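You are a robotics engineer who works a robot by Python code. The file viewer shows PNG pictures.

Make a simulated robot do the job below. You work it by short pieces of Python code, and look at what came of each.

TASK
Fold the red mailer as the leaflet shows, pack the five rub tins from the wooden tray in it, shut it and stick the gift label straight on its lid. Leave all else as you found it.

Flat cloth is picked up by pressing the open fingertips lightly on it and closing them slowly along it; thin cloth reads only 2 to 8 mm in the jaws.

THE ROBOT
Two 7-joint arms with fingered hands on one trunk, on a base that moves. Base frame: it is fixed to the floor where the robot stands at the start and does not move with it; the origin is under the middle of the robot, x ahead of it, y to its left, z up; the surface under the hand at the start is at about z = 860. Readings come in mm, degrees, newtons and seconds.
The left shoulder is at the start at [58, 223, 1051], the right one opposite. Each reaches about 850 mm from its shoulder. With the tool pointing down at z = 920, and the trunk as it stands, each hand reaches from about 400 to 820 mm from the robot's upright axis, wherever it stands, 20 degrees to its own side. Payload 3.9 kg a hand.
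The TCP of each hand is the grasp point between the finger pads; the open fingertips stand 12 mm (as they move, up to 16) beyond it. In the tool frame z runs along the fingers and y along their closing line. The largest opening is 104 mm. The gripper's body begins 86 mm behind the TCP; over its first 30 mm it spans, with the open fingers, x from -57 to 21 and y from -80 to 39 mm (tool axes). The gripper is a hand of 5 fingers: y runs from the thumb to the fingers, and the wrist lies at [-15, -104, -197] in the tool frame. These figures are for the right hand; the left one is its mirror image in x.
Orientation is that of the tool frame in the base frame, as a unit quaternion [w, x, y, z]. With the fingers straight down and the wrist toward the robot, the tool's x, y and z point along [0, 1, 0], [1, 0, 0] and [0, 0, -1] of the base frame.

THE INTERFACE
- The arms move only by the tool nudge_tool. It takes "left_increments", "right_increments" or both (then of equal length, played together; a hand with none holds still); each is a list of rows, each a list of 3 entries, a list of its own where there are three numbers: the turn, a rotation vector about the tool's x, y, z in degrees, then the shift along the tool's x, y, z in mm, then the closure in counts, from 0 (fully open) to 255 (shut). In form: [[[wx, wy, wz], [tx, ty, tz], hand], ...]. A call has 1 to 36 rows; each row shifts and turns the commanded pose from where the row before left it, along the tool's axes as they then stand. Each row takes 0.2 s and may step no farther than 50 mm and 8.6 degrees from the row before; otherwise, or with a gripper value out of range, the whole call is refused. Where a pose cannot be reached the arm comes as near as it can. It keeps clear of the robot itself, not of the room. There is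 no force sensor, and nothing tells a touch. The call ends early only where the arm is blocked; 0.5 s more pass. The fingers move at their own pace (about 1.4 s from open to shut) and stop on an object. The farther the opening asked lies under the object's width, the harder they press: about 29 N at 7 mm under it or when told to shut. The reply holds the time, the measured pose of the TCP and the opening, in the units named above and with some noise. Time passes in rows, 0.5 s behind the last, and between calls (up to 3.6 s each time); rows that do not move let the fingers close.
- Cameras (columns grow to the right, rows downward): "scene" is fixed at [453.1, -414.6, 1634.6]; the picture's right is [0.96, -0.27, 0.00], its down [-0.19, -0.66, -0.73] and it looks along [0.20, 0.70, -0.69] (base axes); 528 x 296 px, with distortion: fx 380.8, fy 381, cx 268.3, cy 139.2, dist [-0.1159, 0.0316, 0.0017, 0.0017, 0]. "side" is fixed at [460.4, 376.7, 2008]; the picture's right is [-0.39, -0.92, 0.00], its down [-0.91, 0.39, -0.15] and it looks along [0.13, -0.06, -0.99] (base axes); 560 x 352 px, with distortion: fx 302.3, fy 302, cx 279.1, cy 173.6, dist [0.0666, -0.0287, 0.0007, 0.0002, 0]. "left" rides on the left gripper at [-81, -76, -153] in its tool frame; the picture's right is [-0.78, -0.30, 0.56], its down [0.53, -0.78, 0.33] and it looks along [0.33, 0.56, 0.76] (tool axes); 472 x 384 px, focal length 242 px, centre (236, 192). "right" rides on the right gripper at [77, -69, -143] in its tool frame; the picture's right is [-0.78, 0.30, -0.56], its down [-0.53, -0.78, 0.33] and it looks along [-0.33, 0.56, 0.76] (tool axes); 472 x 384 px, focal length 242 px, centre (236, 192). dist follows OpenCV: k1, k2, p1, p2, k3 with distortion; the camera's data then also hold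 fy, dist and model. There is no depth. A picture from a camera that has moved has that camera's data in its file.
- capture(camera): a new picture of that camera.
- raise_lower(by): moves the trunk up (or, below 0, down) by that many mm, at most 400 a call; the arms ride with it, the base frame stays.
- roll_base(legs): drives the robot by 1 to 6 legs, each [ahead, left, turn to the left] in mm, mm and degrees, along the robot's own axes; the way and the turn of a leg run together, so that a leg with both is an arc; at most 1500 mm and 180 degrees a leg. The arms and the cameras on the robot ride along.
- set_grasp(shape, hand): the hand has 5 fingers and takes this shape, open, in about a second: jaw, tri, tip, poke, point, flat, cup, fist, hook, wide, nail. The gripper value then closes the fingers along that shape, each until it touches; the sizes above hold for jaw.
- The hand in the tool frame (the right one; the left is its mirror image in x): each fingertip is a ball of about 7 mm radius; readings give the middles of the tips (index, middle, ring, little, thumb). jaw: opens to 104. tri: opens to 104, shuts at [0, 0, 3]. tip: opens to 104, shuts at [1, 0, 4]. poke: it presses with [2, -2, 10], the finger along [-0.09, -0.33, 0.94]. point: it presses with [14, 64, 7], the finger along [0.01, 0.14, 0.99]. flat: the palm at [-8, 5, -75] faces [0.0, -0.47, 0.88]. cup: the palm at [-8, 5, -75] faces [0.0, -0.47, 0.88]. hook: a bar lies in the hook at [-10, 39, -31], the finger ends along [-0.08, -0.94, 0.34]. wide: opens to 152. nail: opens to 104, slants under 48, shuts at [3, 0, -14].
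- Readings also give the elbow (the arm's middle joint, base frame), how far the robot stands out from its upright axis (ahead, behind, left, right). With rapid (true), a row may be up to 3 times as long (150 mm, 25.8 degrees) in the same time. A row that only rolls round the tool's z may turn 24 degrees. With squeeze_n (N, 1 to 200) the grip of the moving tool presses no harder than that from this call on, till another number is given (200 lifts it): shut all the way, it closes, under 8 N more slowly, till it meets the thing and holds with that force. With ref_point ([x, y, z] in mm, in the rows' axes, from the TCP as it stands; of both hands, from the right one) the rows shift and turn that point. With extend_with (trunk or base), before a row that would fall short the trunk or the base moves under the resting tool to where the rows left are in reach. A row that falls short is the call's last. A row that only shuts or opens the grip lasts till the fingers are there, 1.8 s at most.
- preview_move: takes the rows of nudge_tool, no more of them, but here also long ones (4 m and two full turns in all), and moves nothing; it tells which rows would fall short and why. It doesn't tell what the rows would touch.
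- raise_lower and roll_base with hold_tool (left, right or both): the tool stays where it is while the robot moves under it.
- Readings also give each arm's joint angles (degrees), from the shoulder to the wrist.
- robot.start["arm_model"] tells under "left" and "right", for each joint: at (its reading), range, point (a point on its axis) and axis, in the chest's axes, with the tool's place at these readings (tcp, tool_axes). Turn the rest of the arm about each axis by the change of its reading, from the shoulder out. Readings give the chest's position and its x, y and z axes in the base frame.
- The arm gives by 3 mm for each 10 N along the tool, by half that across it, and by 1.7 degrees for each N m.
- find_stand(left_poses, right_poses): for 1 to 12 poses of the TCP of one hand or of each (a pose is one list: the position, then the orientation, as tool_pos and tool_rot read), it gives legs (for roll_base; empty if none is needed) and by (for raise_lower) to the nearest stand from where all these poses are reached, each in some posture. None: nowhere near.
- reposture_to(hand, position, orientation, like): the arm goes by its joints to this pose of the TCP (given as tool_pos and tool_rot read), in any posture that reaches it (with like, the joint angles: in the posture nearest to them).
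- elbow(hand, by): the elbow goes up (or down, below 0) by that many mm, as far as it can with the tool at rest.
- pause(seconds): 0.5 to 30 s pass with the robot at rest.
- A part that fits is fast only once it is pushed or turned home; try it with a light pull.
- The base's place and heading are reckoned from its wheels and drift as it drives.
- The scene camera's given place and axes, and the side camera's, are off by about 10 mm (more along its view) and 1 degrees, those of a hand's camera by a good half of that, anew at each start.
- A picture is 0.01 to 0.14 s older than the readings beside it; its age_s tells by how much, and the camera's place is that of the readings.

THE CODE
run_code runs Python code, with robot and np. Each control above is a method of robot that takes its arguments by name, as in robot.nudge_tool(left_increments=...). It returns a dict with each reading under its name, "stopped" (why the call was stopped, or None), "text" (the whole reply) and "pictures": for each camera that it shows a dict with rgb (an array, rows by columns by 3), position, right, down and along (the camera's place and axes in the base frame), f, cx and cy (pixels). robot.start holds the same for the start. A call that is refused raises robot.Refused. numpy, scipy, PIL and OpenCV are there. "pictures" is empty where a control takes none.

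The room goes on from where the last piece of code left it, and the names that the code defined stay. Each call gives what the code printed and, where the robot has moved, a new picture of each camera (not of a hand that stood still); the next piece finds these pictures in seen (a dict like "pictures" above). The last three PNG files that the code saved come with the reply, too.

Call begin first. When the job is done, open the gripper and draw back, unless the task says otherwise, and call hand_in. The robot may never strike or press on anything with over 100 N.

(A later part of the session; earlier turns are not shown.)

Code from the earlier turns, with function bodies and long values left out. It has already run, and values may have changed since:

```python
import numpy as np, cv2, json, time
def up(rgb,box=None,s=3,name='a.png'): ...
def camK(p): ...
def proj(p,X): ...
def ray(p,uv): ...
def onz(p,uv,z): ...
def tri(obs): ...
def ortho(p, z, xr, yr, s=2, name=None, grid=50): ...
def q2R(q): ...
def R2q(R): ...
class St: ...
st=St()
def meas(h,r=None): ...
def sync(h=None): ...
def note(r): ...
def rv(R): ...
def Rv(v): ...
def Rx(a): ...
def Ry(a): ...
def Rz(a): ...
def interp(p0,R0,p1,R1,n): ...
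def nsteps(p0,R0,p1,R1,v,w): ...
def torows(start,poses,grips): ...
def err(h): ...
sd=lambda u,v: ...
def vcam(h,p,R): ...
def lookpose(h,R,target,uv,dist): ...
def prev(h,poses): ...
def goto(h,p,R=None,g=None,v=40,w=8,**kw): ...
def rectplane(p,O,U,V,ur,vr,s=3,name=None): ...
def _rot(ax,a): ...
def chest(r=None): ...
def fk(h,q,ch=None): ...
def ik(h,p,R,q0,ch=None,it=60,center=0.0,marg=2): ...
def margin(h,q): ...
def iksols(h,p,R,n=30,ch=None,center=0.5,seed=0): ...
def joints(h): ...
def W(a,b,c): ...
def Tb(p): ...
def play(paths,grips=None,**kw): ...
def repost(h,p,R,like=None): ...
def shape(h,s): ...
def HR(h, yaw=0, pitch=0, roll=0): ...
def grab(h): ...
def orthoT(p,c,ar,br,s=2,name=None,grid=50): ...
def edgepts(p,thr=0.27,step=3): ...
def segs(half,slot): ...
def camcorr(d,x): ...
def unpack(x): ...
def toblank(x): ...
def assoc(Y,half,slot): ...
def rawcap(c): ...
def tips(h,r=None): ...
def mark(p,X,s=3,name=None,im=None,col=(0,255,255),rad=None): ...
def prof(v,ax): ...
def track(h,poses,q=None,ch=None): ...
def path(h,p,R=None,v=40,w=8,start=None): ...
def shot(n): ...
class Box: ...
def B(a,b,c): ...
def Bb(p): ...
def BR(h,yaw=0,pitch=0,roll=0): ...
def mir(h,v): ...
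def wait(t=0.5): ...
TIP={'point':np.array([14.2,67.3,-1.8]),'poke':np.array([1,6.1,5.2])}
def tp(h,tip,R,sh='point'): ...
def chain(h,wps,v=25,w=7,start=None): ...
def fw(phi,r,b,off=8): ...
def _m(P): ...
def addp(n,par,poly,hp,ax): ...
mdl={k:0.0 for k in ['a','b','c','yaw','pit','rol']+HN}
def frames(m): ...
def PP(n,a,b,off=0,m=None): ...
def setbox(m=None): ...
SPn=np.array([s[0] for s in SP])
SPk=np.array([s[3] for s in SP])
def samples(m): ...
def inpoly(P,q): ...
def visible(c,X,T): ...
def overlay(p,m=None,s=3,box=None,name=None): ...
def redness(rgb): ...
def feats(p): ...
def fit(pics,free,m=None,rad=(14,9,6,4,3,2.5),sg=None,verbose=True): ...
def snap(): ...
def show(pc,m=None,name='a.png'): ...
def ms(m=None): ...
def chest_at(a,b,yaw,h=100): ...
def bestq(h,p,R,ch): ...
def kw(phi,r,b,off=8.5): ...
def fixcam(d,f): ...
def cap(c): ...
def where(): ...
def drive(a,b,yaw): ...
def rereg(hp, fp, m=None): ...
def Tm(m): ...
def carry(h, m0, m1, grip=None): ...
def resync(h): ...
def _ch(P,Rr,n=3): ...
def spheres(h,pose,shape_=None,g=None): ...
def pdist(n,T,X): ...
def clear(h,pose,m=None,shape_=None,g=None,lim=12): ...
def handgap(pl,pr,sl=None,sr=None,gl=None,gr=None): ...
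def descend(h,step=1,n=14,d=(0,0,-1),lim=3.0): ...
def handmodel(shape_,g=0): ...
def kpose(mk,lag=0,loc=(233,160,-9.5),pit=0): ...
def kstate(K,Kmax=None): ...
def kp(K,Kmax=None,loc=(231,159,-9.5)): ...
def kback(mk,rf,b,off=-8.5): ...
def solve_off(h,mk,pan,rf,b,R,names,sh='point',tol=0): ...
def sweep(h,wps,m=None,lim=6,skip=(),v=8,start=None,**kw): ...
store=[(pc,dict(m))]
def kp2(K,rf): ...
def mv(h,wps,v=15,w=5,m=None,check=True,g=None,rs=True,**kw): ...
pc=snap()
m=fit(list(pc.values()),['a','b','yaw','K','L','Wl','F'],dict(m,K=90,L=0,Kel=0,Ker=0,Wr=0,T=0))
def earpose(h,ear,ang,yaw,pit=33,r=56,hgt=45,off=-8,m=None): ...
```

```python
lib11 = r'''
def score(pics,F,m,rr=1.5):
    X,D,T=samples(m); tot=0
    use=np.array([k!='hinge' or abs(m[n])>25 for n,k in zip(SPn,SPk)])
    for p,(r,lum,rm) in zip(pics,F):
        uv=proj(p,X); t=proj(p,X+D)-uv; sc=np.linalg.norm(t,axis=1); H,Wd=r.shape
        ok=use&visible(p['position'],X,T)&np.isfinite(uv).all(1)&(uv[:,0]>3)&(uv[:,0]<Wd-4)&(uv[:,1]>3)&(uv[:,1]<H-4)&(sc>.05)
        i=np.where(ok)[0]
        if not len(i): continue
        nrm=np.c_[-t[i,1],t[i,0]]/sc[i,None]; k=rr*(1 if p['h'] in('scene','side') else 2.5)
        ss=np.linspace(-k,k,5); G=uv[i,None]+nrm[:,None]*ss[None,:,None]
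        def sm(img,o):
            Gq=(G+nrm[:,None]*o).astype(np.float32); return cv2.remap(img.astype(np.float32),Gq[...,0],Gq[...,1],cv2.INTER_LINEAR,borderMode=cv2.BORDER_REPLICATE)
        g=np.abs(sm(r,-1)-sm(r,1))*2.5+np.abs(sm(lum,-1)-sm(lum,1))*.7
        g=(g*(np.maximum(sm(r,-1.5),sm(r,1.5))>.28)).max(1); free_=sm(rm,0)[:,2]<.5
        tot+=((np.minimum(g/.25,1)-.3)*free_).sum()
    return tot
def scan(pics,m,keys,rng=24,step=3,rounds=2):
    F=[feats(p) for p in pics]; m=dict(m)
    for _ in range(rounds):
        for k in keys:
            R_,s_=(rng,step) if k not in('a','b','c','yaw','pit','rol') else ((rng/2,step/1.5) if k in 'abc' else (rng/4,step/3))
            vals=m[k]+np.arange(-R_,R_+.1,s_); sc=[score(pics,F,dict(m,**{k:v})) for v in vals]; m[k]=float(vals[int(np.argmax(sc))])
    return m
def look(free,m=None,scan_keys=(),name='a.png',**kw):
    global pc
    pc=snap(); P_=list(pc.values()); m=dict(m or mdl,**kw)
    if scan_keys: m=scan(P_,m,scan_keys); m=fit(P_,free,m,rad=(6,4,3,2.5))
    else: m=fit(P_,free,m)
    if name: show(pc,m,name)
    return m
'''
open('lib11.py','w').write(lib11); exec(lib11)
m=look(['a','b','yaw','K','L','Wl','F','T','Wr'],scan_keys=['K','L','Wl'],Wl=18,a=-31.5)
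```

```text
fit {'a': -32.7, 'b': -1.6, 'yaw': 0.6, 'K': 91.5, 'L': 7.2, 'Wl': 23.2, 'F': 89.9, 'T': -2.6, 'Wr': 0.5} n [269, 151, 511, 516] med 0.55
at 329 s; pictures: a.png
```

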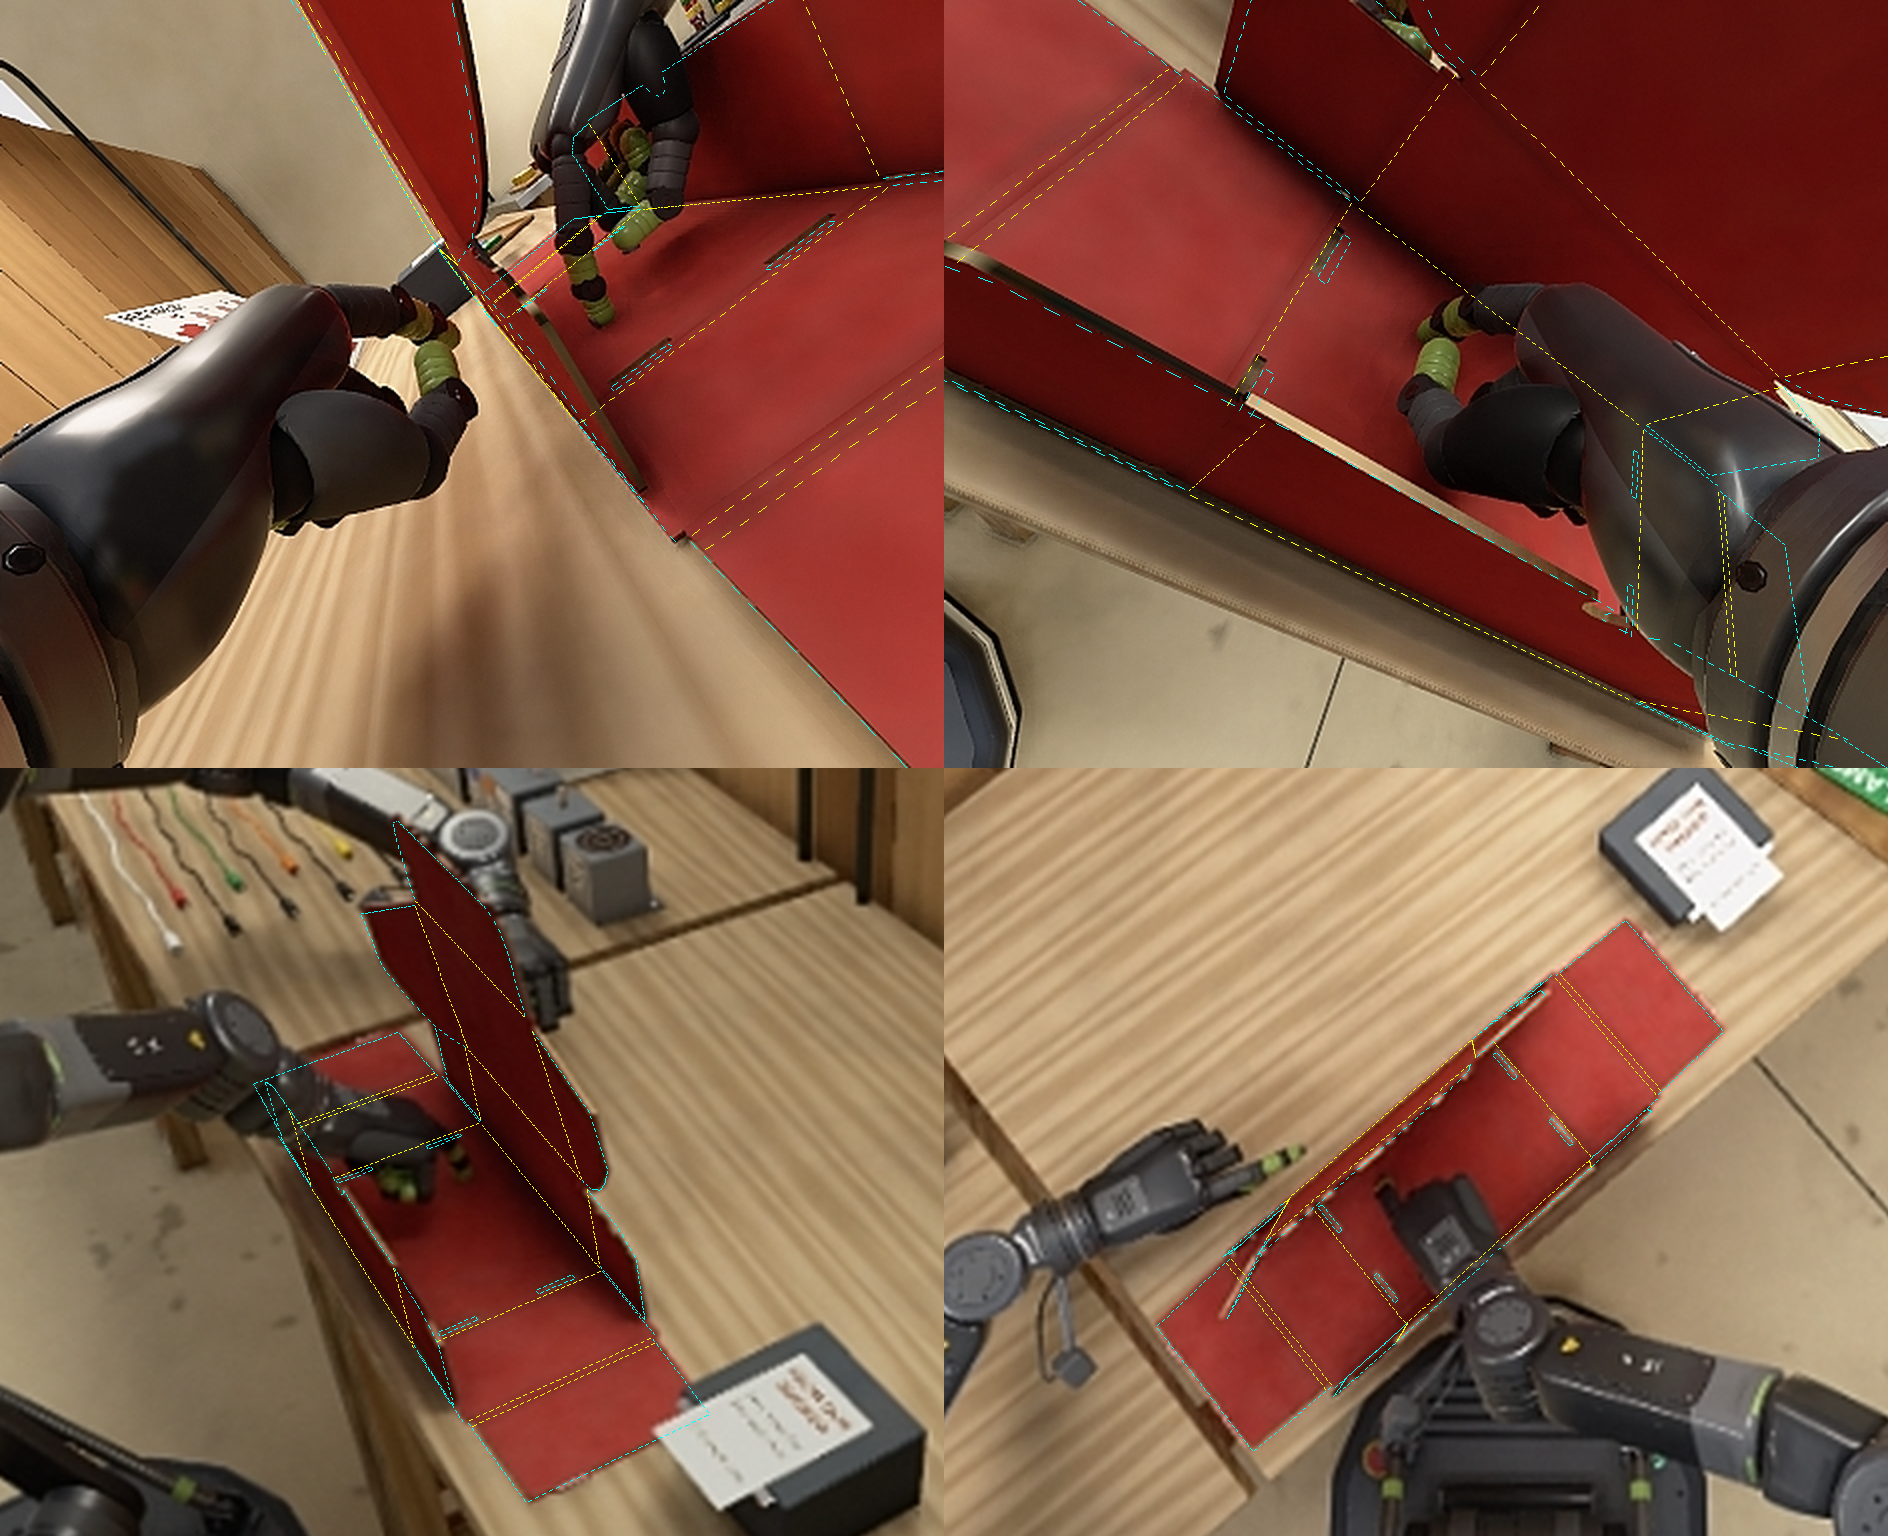

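```python
mdl.update(m); mdl.update(K=96,L=1,T=-1,Wl=20,Wr=0,a=-32,b=-1.5); setbox()
Rr=BR('right',0,-2)
mv('right',[tp('right',B(24,50,22),Rr),tp('right',B(24,5,22),Rr),tp('right',B(24,5,11),Rr)],v=10)
mv('right',[tp('right',B(24,5,0),Rr)],v=3)
mk0=dict(mdl,K=94)
def earpath(h,ear,angs,y0,y1,m=None,**kw): return [earpose(h,ear,a,y0+(y1-y0)*np.clip(a,0,130)/130,m=m,**kw)[0] for a in angs]
pre=[tp('left',B(102,160,50),BR('left',100,33))]+earpath('left','Kel',[-15],100,70,mk0)
print(sweep('left',pre))
mv('left',pre,v=12)
mv('left',earpath('left','Kel',range(-10,71,5),100,70,mk0),v=6,w=3)
m=look(['a','b','yaw','K','L','Kel'],Kel=68,scan_keys=['K','Kel'])
```

```text
right err [ 0.27 -0.6   0.4 ] [-0.17 -0.06 -0.08] j [ 106.   18. -124.  100.   65.  -34.   58.]
right err [1.87 0.8  5.3 ] [ 0.49 -1.1  -0.17] j [ 105.   19. -124.  100.   61.  -34.   60.]
{}
left err [-0.83  0.52 -0.63] [-0.19 -0.21 -0.32] j [ 41.  74. -60.  95. -24.  37.  85.]
left err [2.18 2.49 5.  ] [-0.83  0.    0.7 ] j [ 22.  77. -51. 122. -12.  -3.  75.]
fit {'a': -31.0, 'b': -8.7, 'yaw': 1.6, 'K': 121.8, 'L': 7.3, 'Kel': 28.7} n [322, 174, 361, 335] med 0.76
at 339 s; pictures: scene, right, left, side, a.png
```

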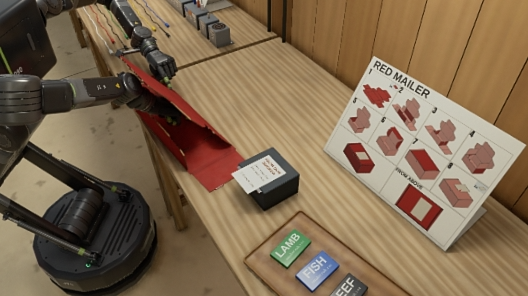

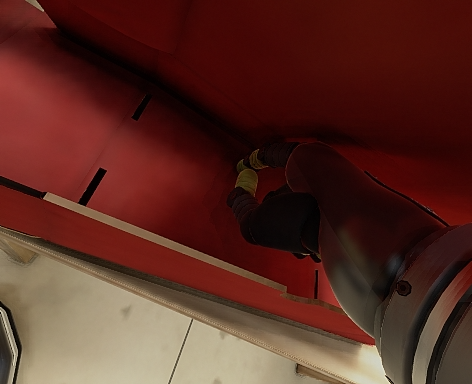

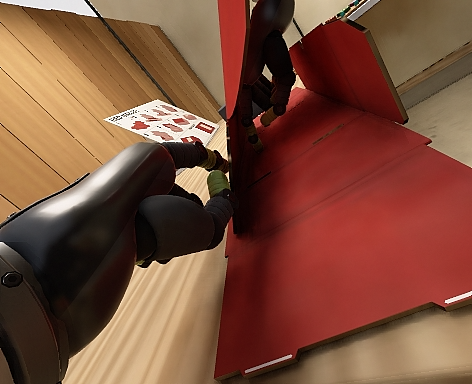

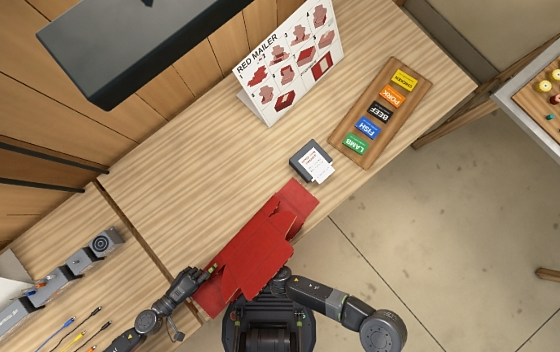

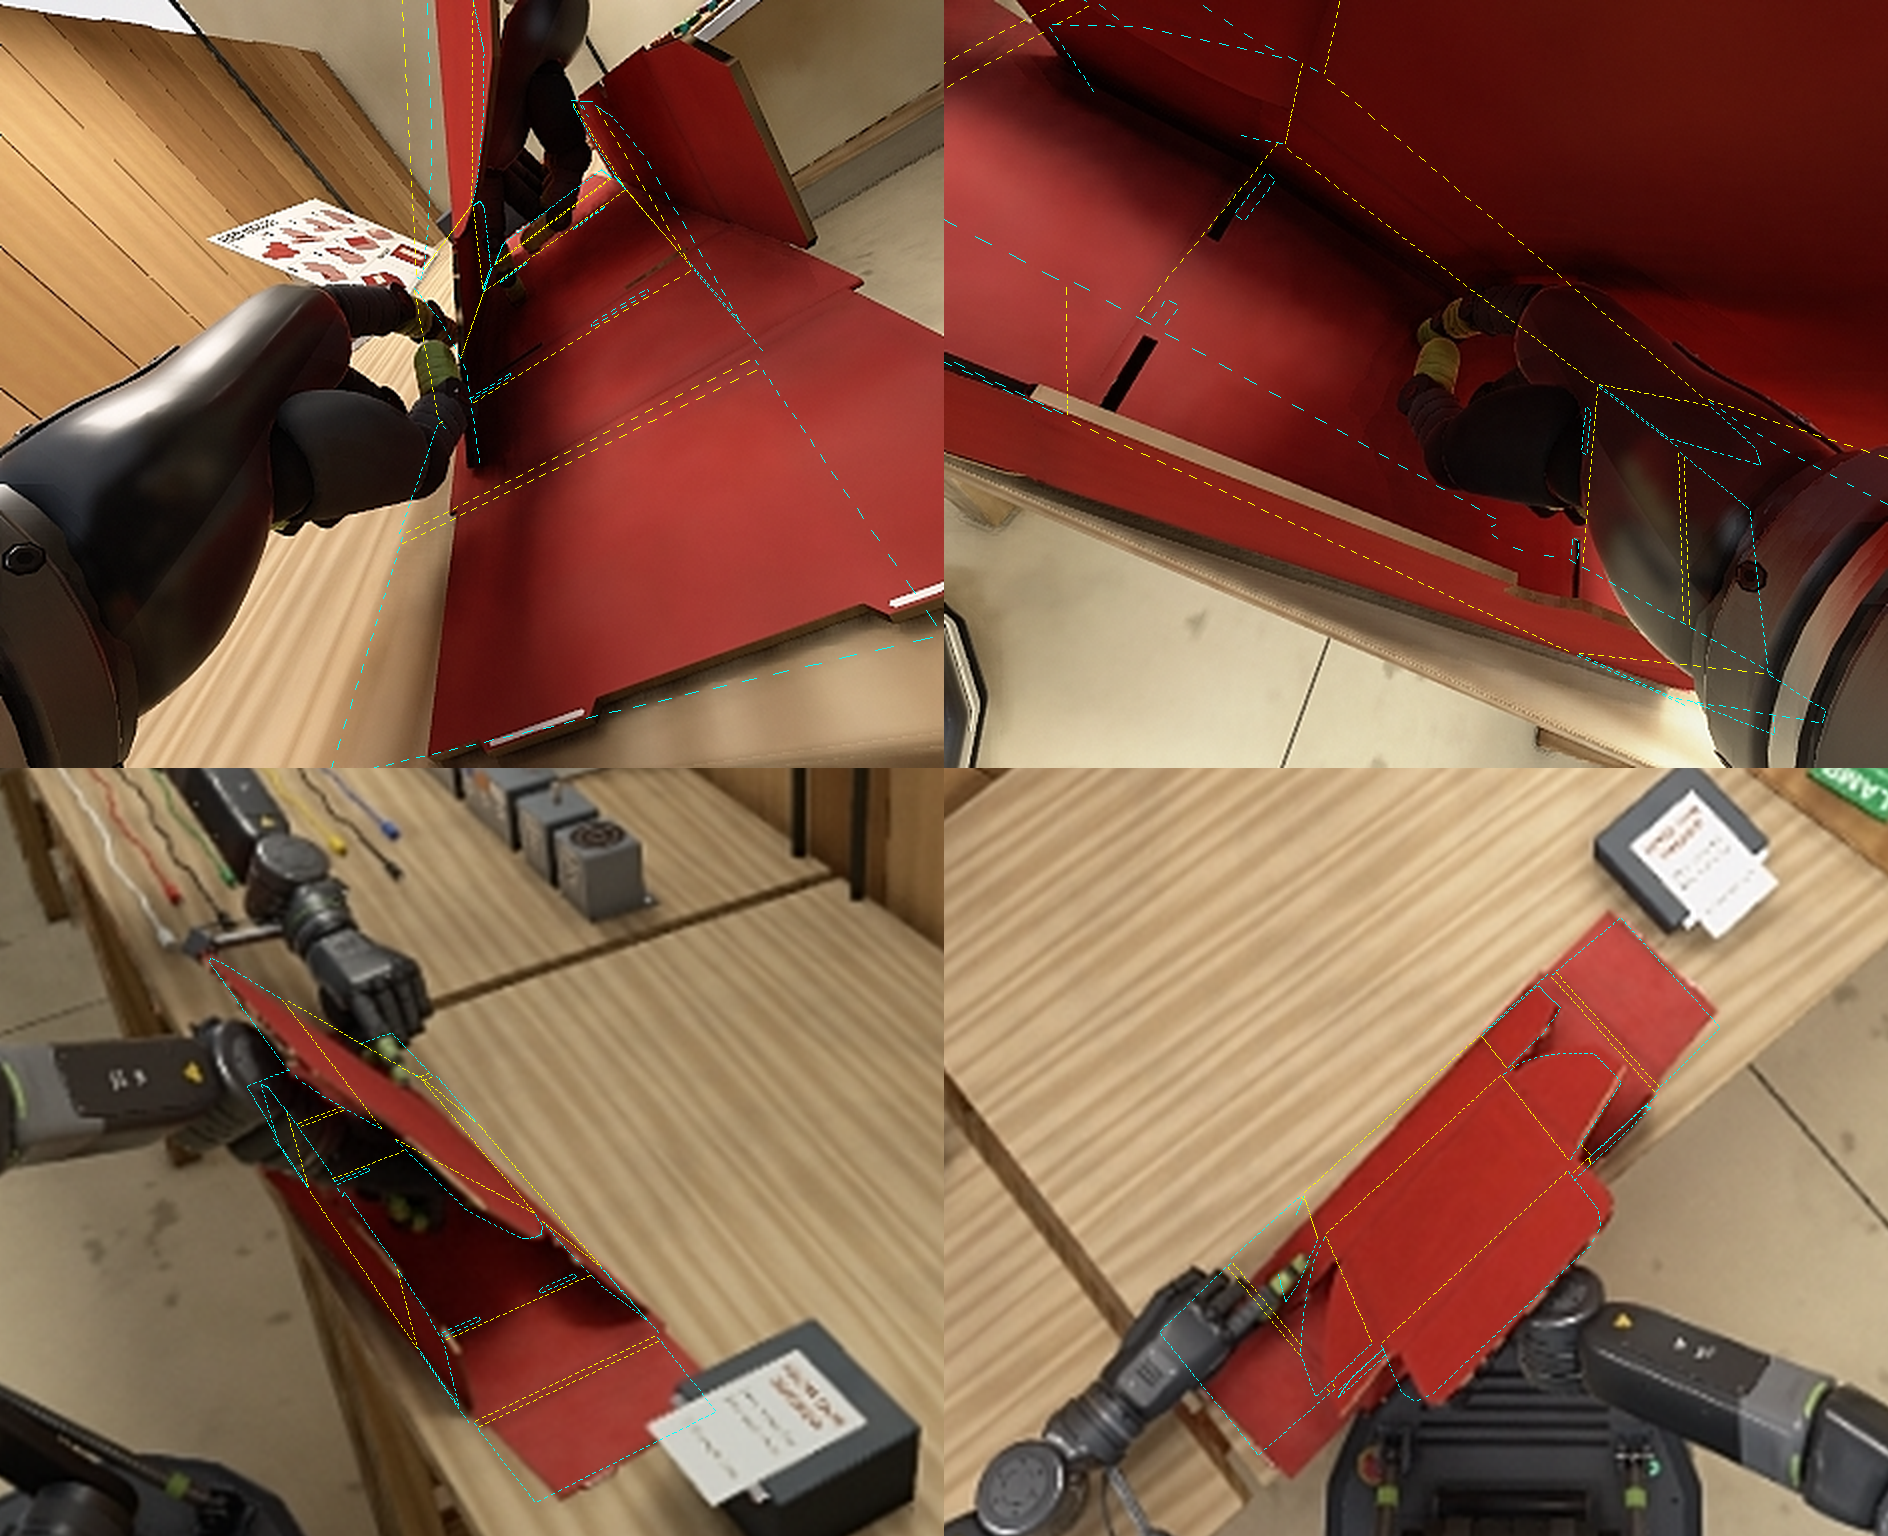

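```python
mv('left',earpath('left','Kel',range(65,-21,-5),100,70,mk0),v=8,w=4); wait(1)
m=look(['a','b','yaw','K','L','Kel','F','Wl'],scan_keys=['yaw','a','b','K','L','Kel'],yaw=6,K=100,Kel=3)
```

```text
left err [-0.41 -0.44 -0.94] [-0.19 -0.11  0.01] j [ 41.  73. -60.  94. -24.  37.  86.]
fit {'a': -41.2, 'b': -7.9, 'yaw': 6.6, 'K': 99.0, 'L': -0.8, 'Kel': 2.5, 'F': 89.1, 'Wl': 23.2} n [395, 227, 499, 559] med 0.54
at 344 s; pictures: scene, right, left, side, a.png
```

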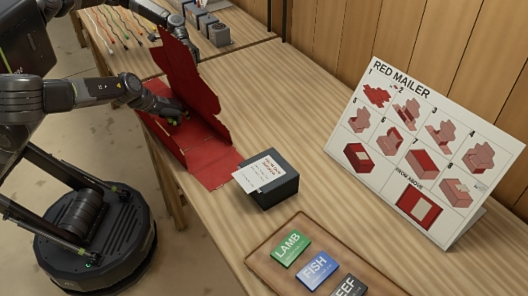

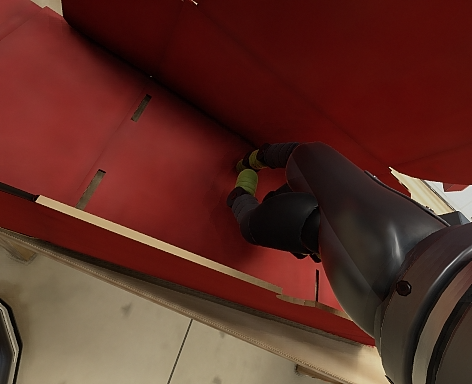

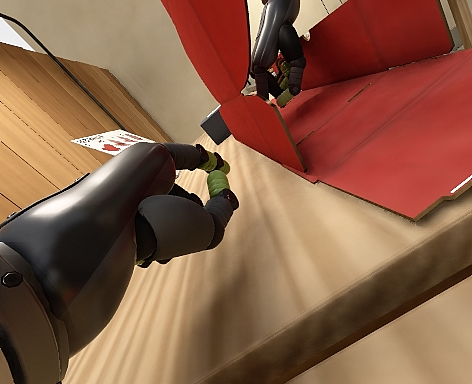

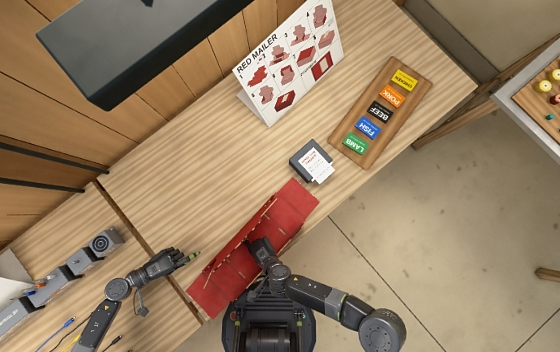

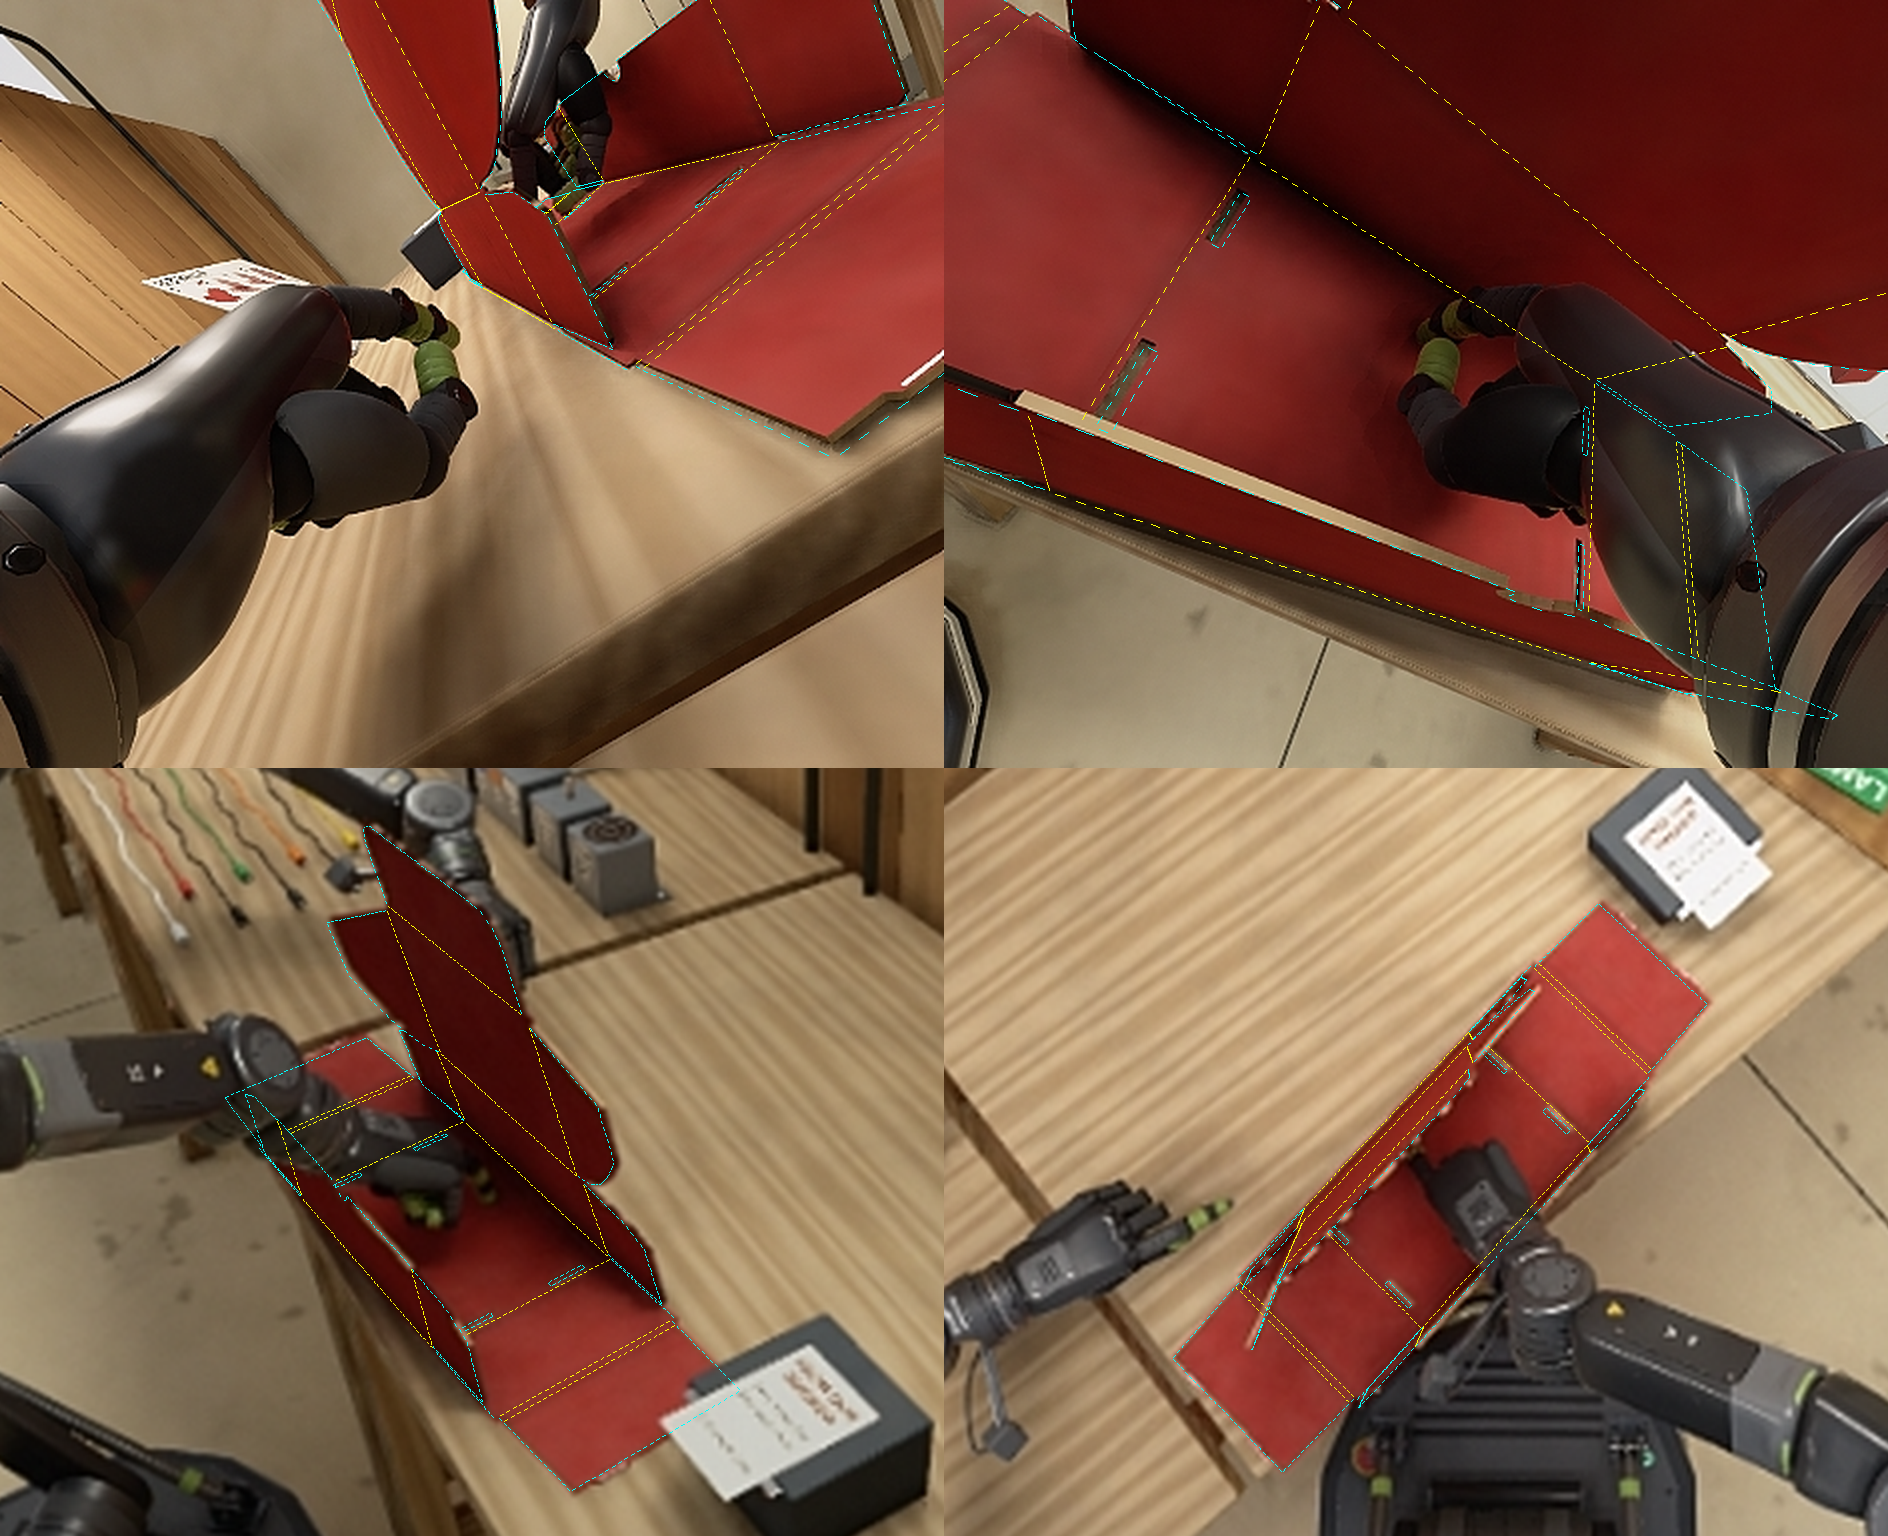

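```python
mdl.update(m); mdl.update(Kel=1,Wl=21,K=99,L=0); setbox(); store.append((pc,dict(m)))
p,R=st.cmd['right']
mv('right',[(p+[0,0,20],R),(B(-45,10,60),BR('right',0,0)),(B(-50,10,125),BR('right',0,5))],v=15)
shape('right','jaw'); goto('right',st.cmd['right'][0],None,g=255,squeeze_n=20); wait(1.2); print(st.last['right_fingertips'])
Rr=BR('right',0,12)
for a_ in (44,47,50): print(a_,clear('right',(B(a_,30,11),Rr),dict(mdl,K=88),lim=8))
print(sweep('right',[(B(15,30,100),Rr),(B(25,30,18),Rr)]))
```

```text
right err [-0.56 -0.32 -0.3 ] [-0.01  0.11 -0.17] j [ 120.   27. -121.  111.   74.  -31.   50.]
right jaw [[6.2, 58.6, 3.1], [-10.8, 54.1, 5.0], [-26.5, 48.9, 1.9], [-42.3, 46.9, -13.9], [1.5, -51.6, 4.1]] 96.0
right at [359.3 502.4 986.1] err [ 0.84 -1.22 -0.9 ] [ 0.15  0.14 -0.17] w 0.0
[[1.9, 5.6, 5.0], [-11.4, 2.0, 2.6], [-28.0, 4.1, 0.1], [-42.4, 39.8, -12.3], [-2.0, -1.6, 0.2]]
44 {'base': (-2.0, 9), 'K': (3.5, 23), 'L': (6.7, 21), 'table': (0.9, 9)}
47 {'base': (-2.0, 9), 'K': (0.5, 23), 'L': (3.7, 21), 'table': (0.9, 9)}
50 {'base': (-2.0, 9), 'K': (-2.5, 23), 'L': (0.7, 21), 'table': (0.9, 9)}
{'L': (3.6, 20, 9), 'base': (5.0, 9, 20)}
at 354 s; pictures: scene, right, side
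```

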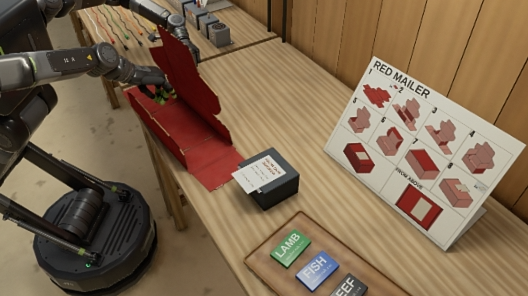

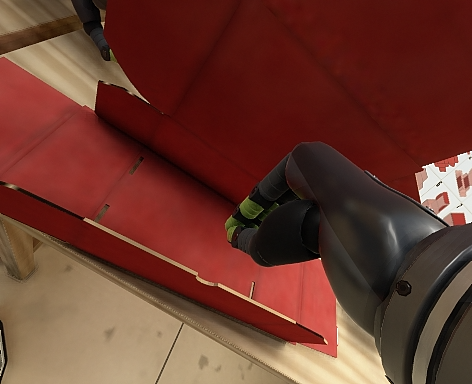

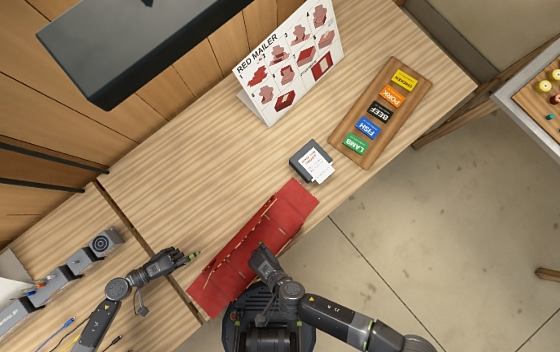

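```python
goto('right',st.cmd['right'][0],None,g=120,squeeze_n=200); goto('right',st.cmd['right'][0],None,g=255); wait(1); print(st.last['right_fingertips'])
TIP['jaw']=np.array([0,3,4.])
R22=BR('right',0,21); R9=BR('right',0,9)
wps=[tp('right',B(18,25,95),R22,'jaw'),tp('right',B(47,25,14),R22,'jaw')]
print(sweep('right',wps)); print(clear('right',tp('right',B(49,25,7),R22,'jaw')),clear('right',tp('right',B(49,25,7),R9,'jaw'),dict(mdl,K=88)))
```

```text
right at [359.3 502.4 986.1] err [ 0.84 -1.22 -0.9 ] [ 0.15  0.14 -0.17] w 53.6
right at [359.3 502.4 986.1] err [ 0.84 -1.22 -0.9 ] [ 0.15  0.14 -0.17] w 0.0
[[5.8, 5.0, 4.5], [-6.9, 1.8, 3.3], [-26.9, 3.3, 0.0], [-43.3, 6.6, -11.8], [1.7, -0.8, -0.2]]
{'L': (1.1, 22, 19), 'K': (-0.2, 23, 19), 'base': (2.6, 9, 19), 'table': (5.5, 9, 19)}
{'base': (-4.4, 9), 'F': (4.8, 74), 'K': (-1.1, 23), 'L': (1.0, 21), 'table': (-1.5, 9)} {'base': (-2.1, 9), 'K': (-0.1, 23), 'L': (1.4, 21), 'table': (0.8, 9)}
at 359 s; pictures: scene, side
```

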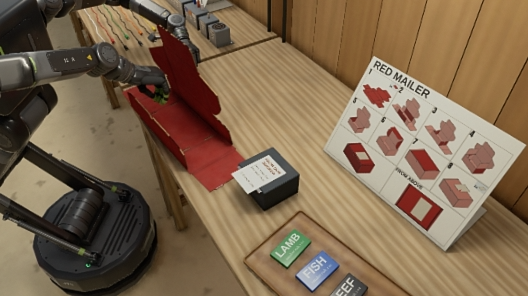

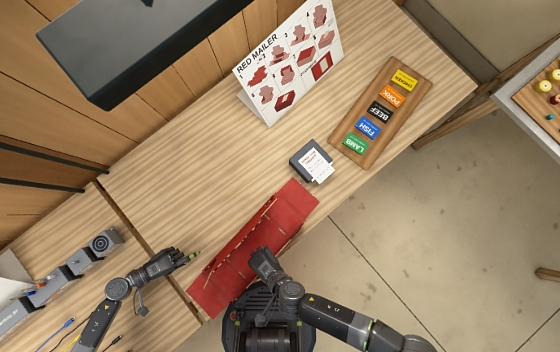

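```python
mv('right',wps,v=15)
mv('right',[tp('right',B(47,25,3),R22,'jaw'),tp('right',B(47,25,2),R9,'jaw')],v=3,w=2)
print(st.last['right_fingertips'])
m=look(['a','b','yaw','K','L','Kel','F'],scan_keys=['K','L'],K=90); print(clear('right',meas('right'),m))
```

```text
right err [ 0.77 -0.42  1.24] [-0.02  0.23  0.31] j [  87.   22. -108.   97.   24.  -30.   72.]
right err [0.08 0.91 6.02] [ 0.15 -0.43  0.05] j [  99.   13. -120.   90.   50.  -26.   64.]
[[5.8, 5.0, 4.5], [-6.9, 1.8, 3.3], [-26.9, 3.3, 0.0], [-43.3, 6.6, -11.8], [1.7, -0.8, -0.2]]
fit {'a': -42.4, 'b': -10.5, 'yaw': 6.7, 'K': 81.2, 'L': -1.3, 'Kel': 1.2, 'F': 88.6} n [467, 123, 480, 537] med 0.46
{'base': (-1.2, 9), 'K': (6.3, 23), 'L': (11.8, 21), 'table': (1.7, 9)}
at 364 s; pictures: scene, right, side, a.png
```

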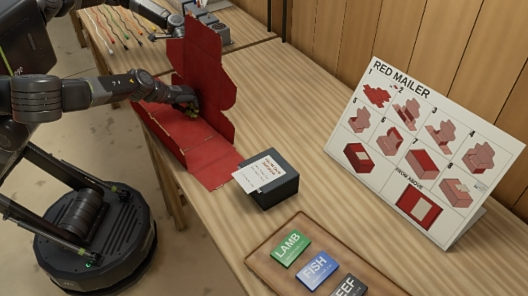

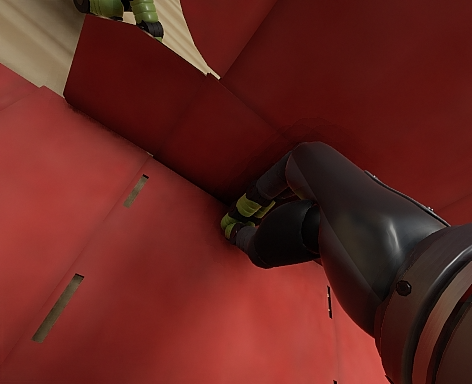

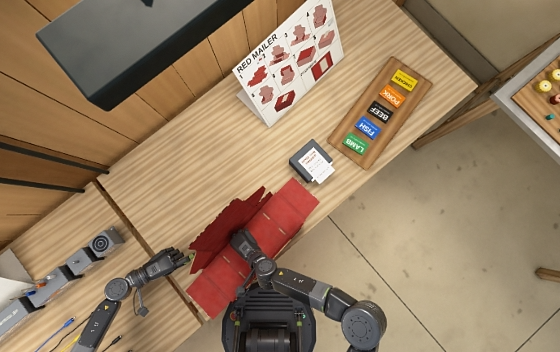

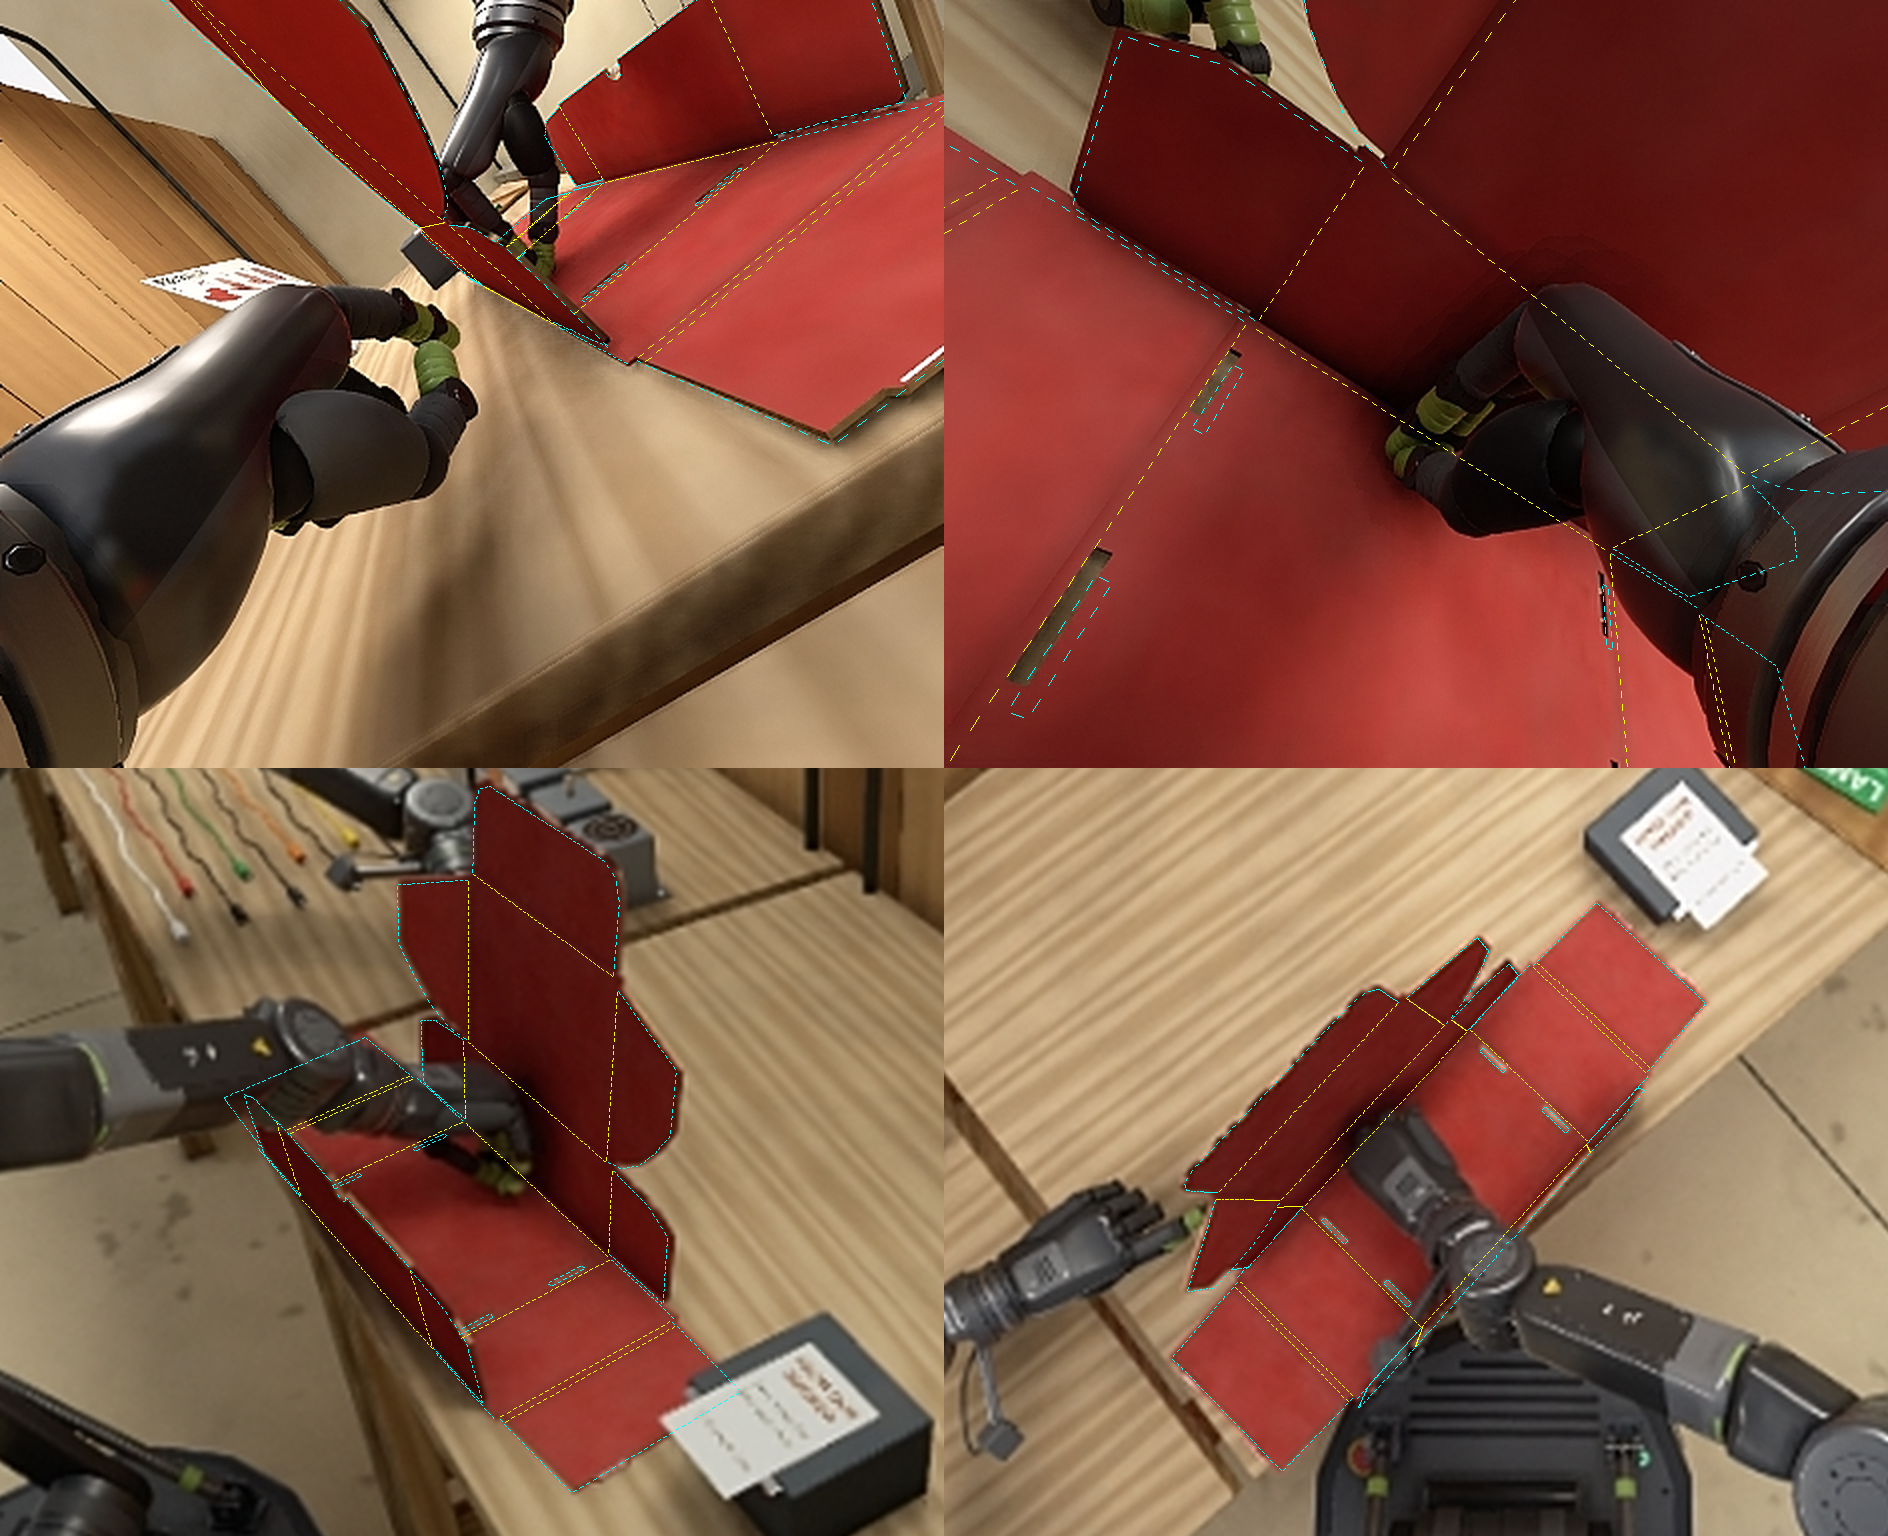

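```python
mdl.update(m); mdl.update(a=-42,b=-9); setbox(); store.append((pc,dict(m)))
mk0=dict(mdl,K=84)
pre=earpath('left','Kel',[-15],100,70,mk0,hgt=38)
print(sweep('left',pre))
mv('left',pre,v=12)
mv('left',earpath('left','Kel',range(-10,56,5),100,70,mk0,hgt=38),v=6,w=3)
m=look(['a','b','yaw','K','L','Kel'],Kel=52,K=84,scan_keys=['K','Kel'])
```

```text
{}
left err [-0.11 -0.49 -0.36] [-0.14 -0.02 -0.13] j [ 33.  77. -58. 104. -18.  24.  79.]
left err [ 0.6   0.25 -0.99] [-0.11  0.17 -0.25] j [  8.  76. -39. 126.  -3.  -7.  63.]
fit {'a': -42.8, 'b': -12.2, 'yaw': 6.6, 'K': 79.8, 'L': 0.9, 'Kel': 59.0} n [452, 129, 494, 541] med 0.5
at 368 s; pictures: scene, left, side, a.png
```

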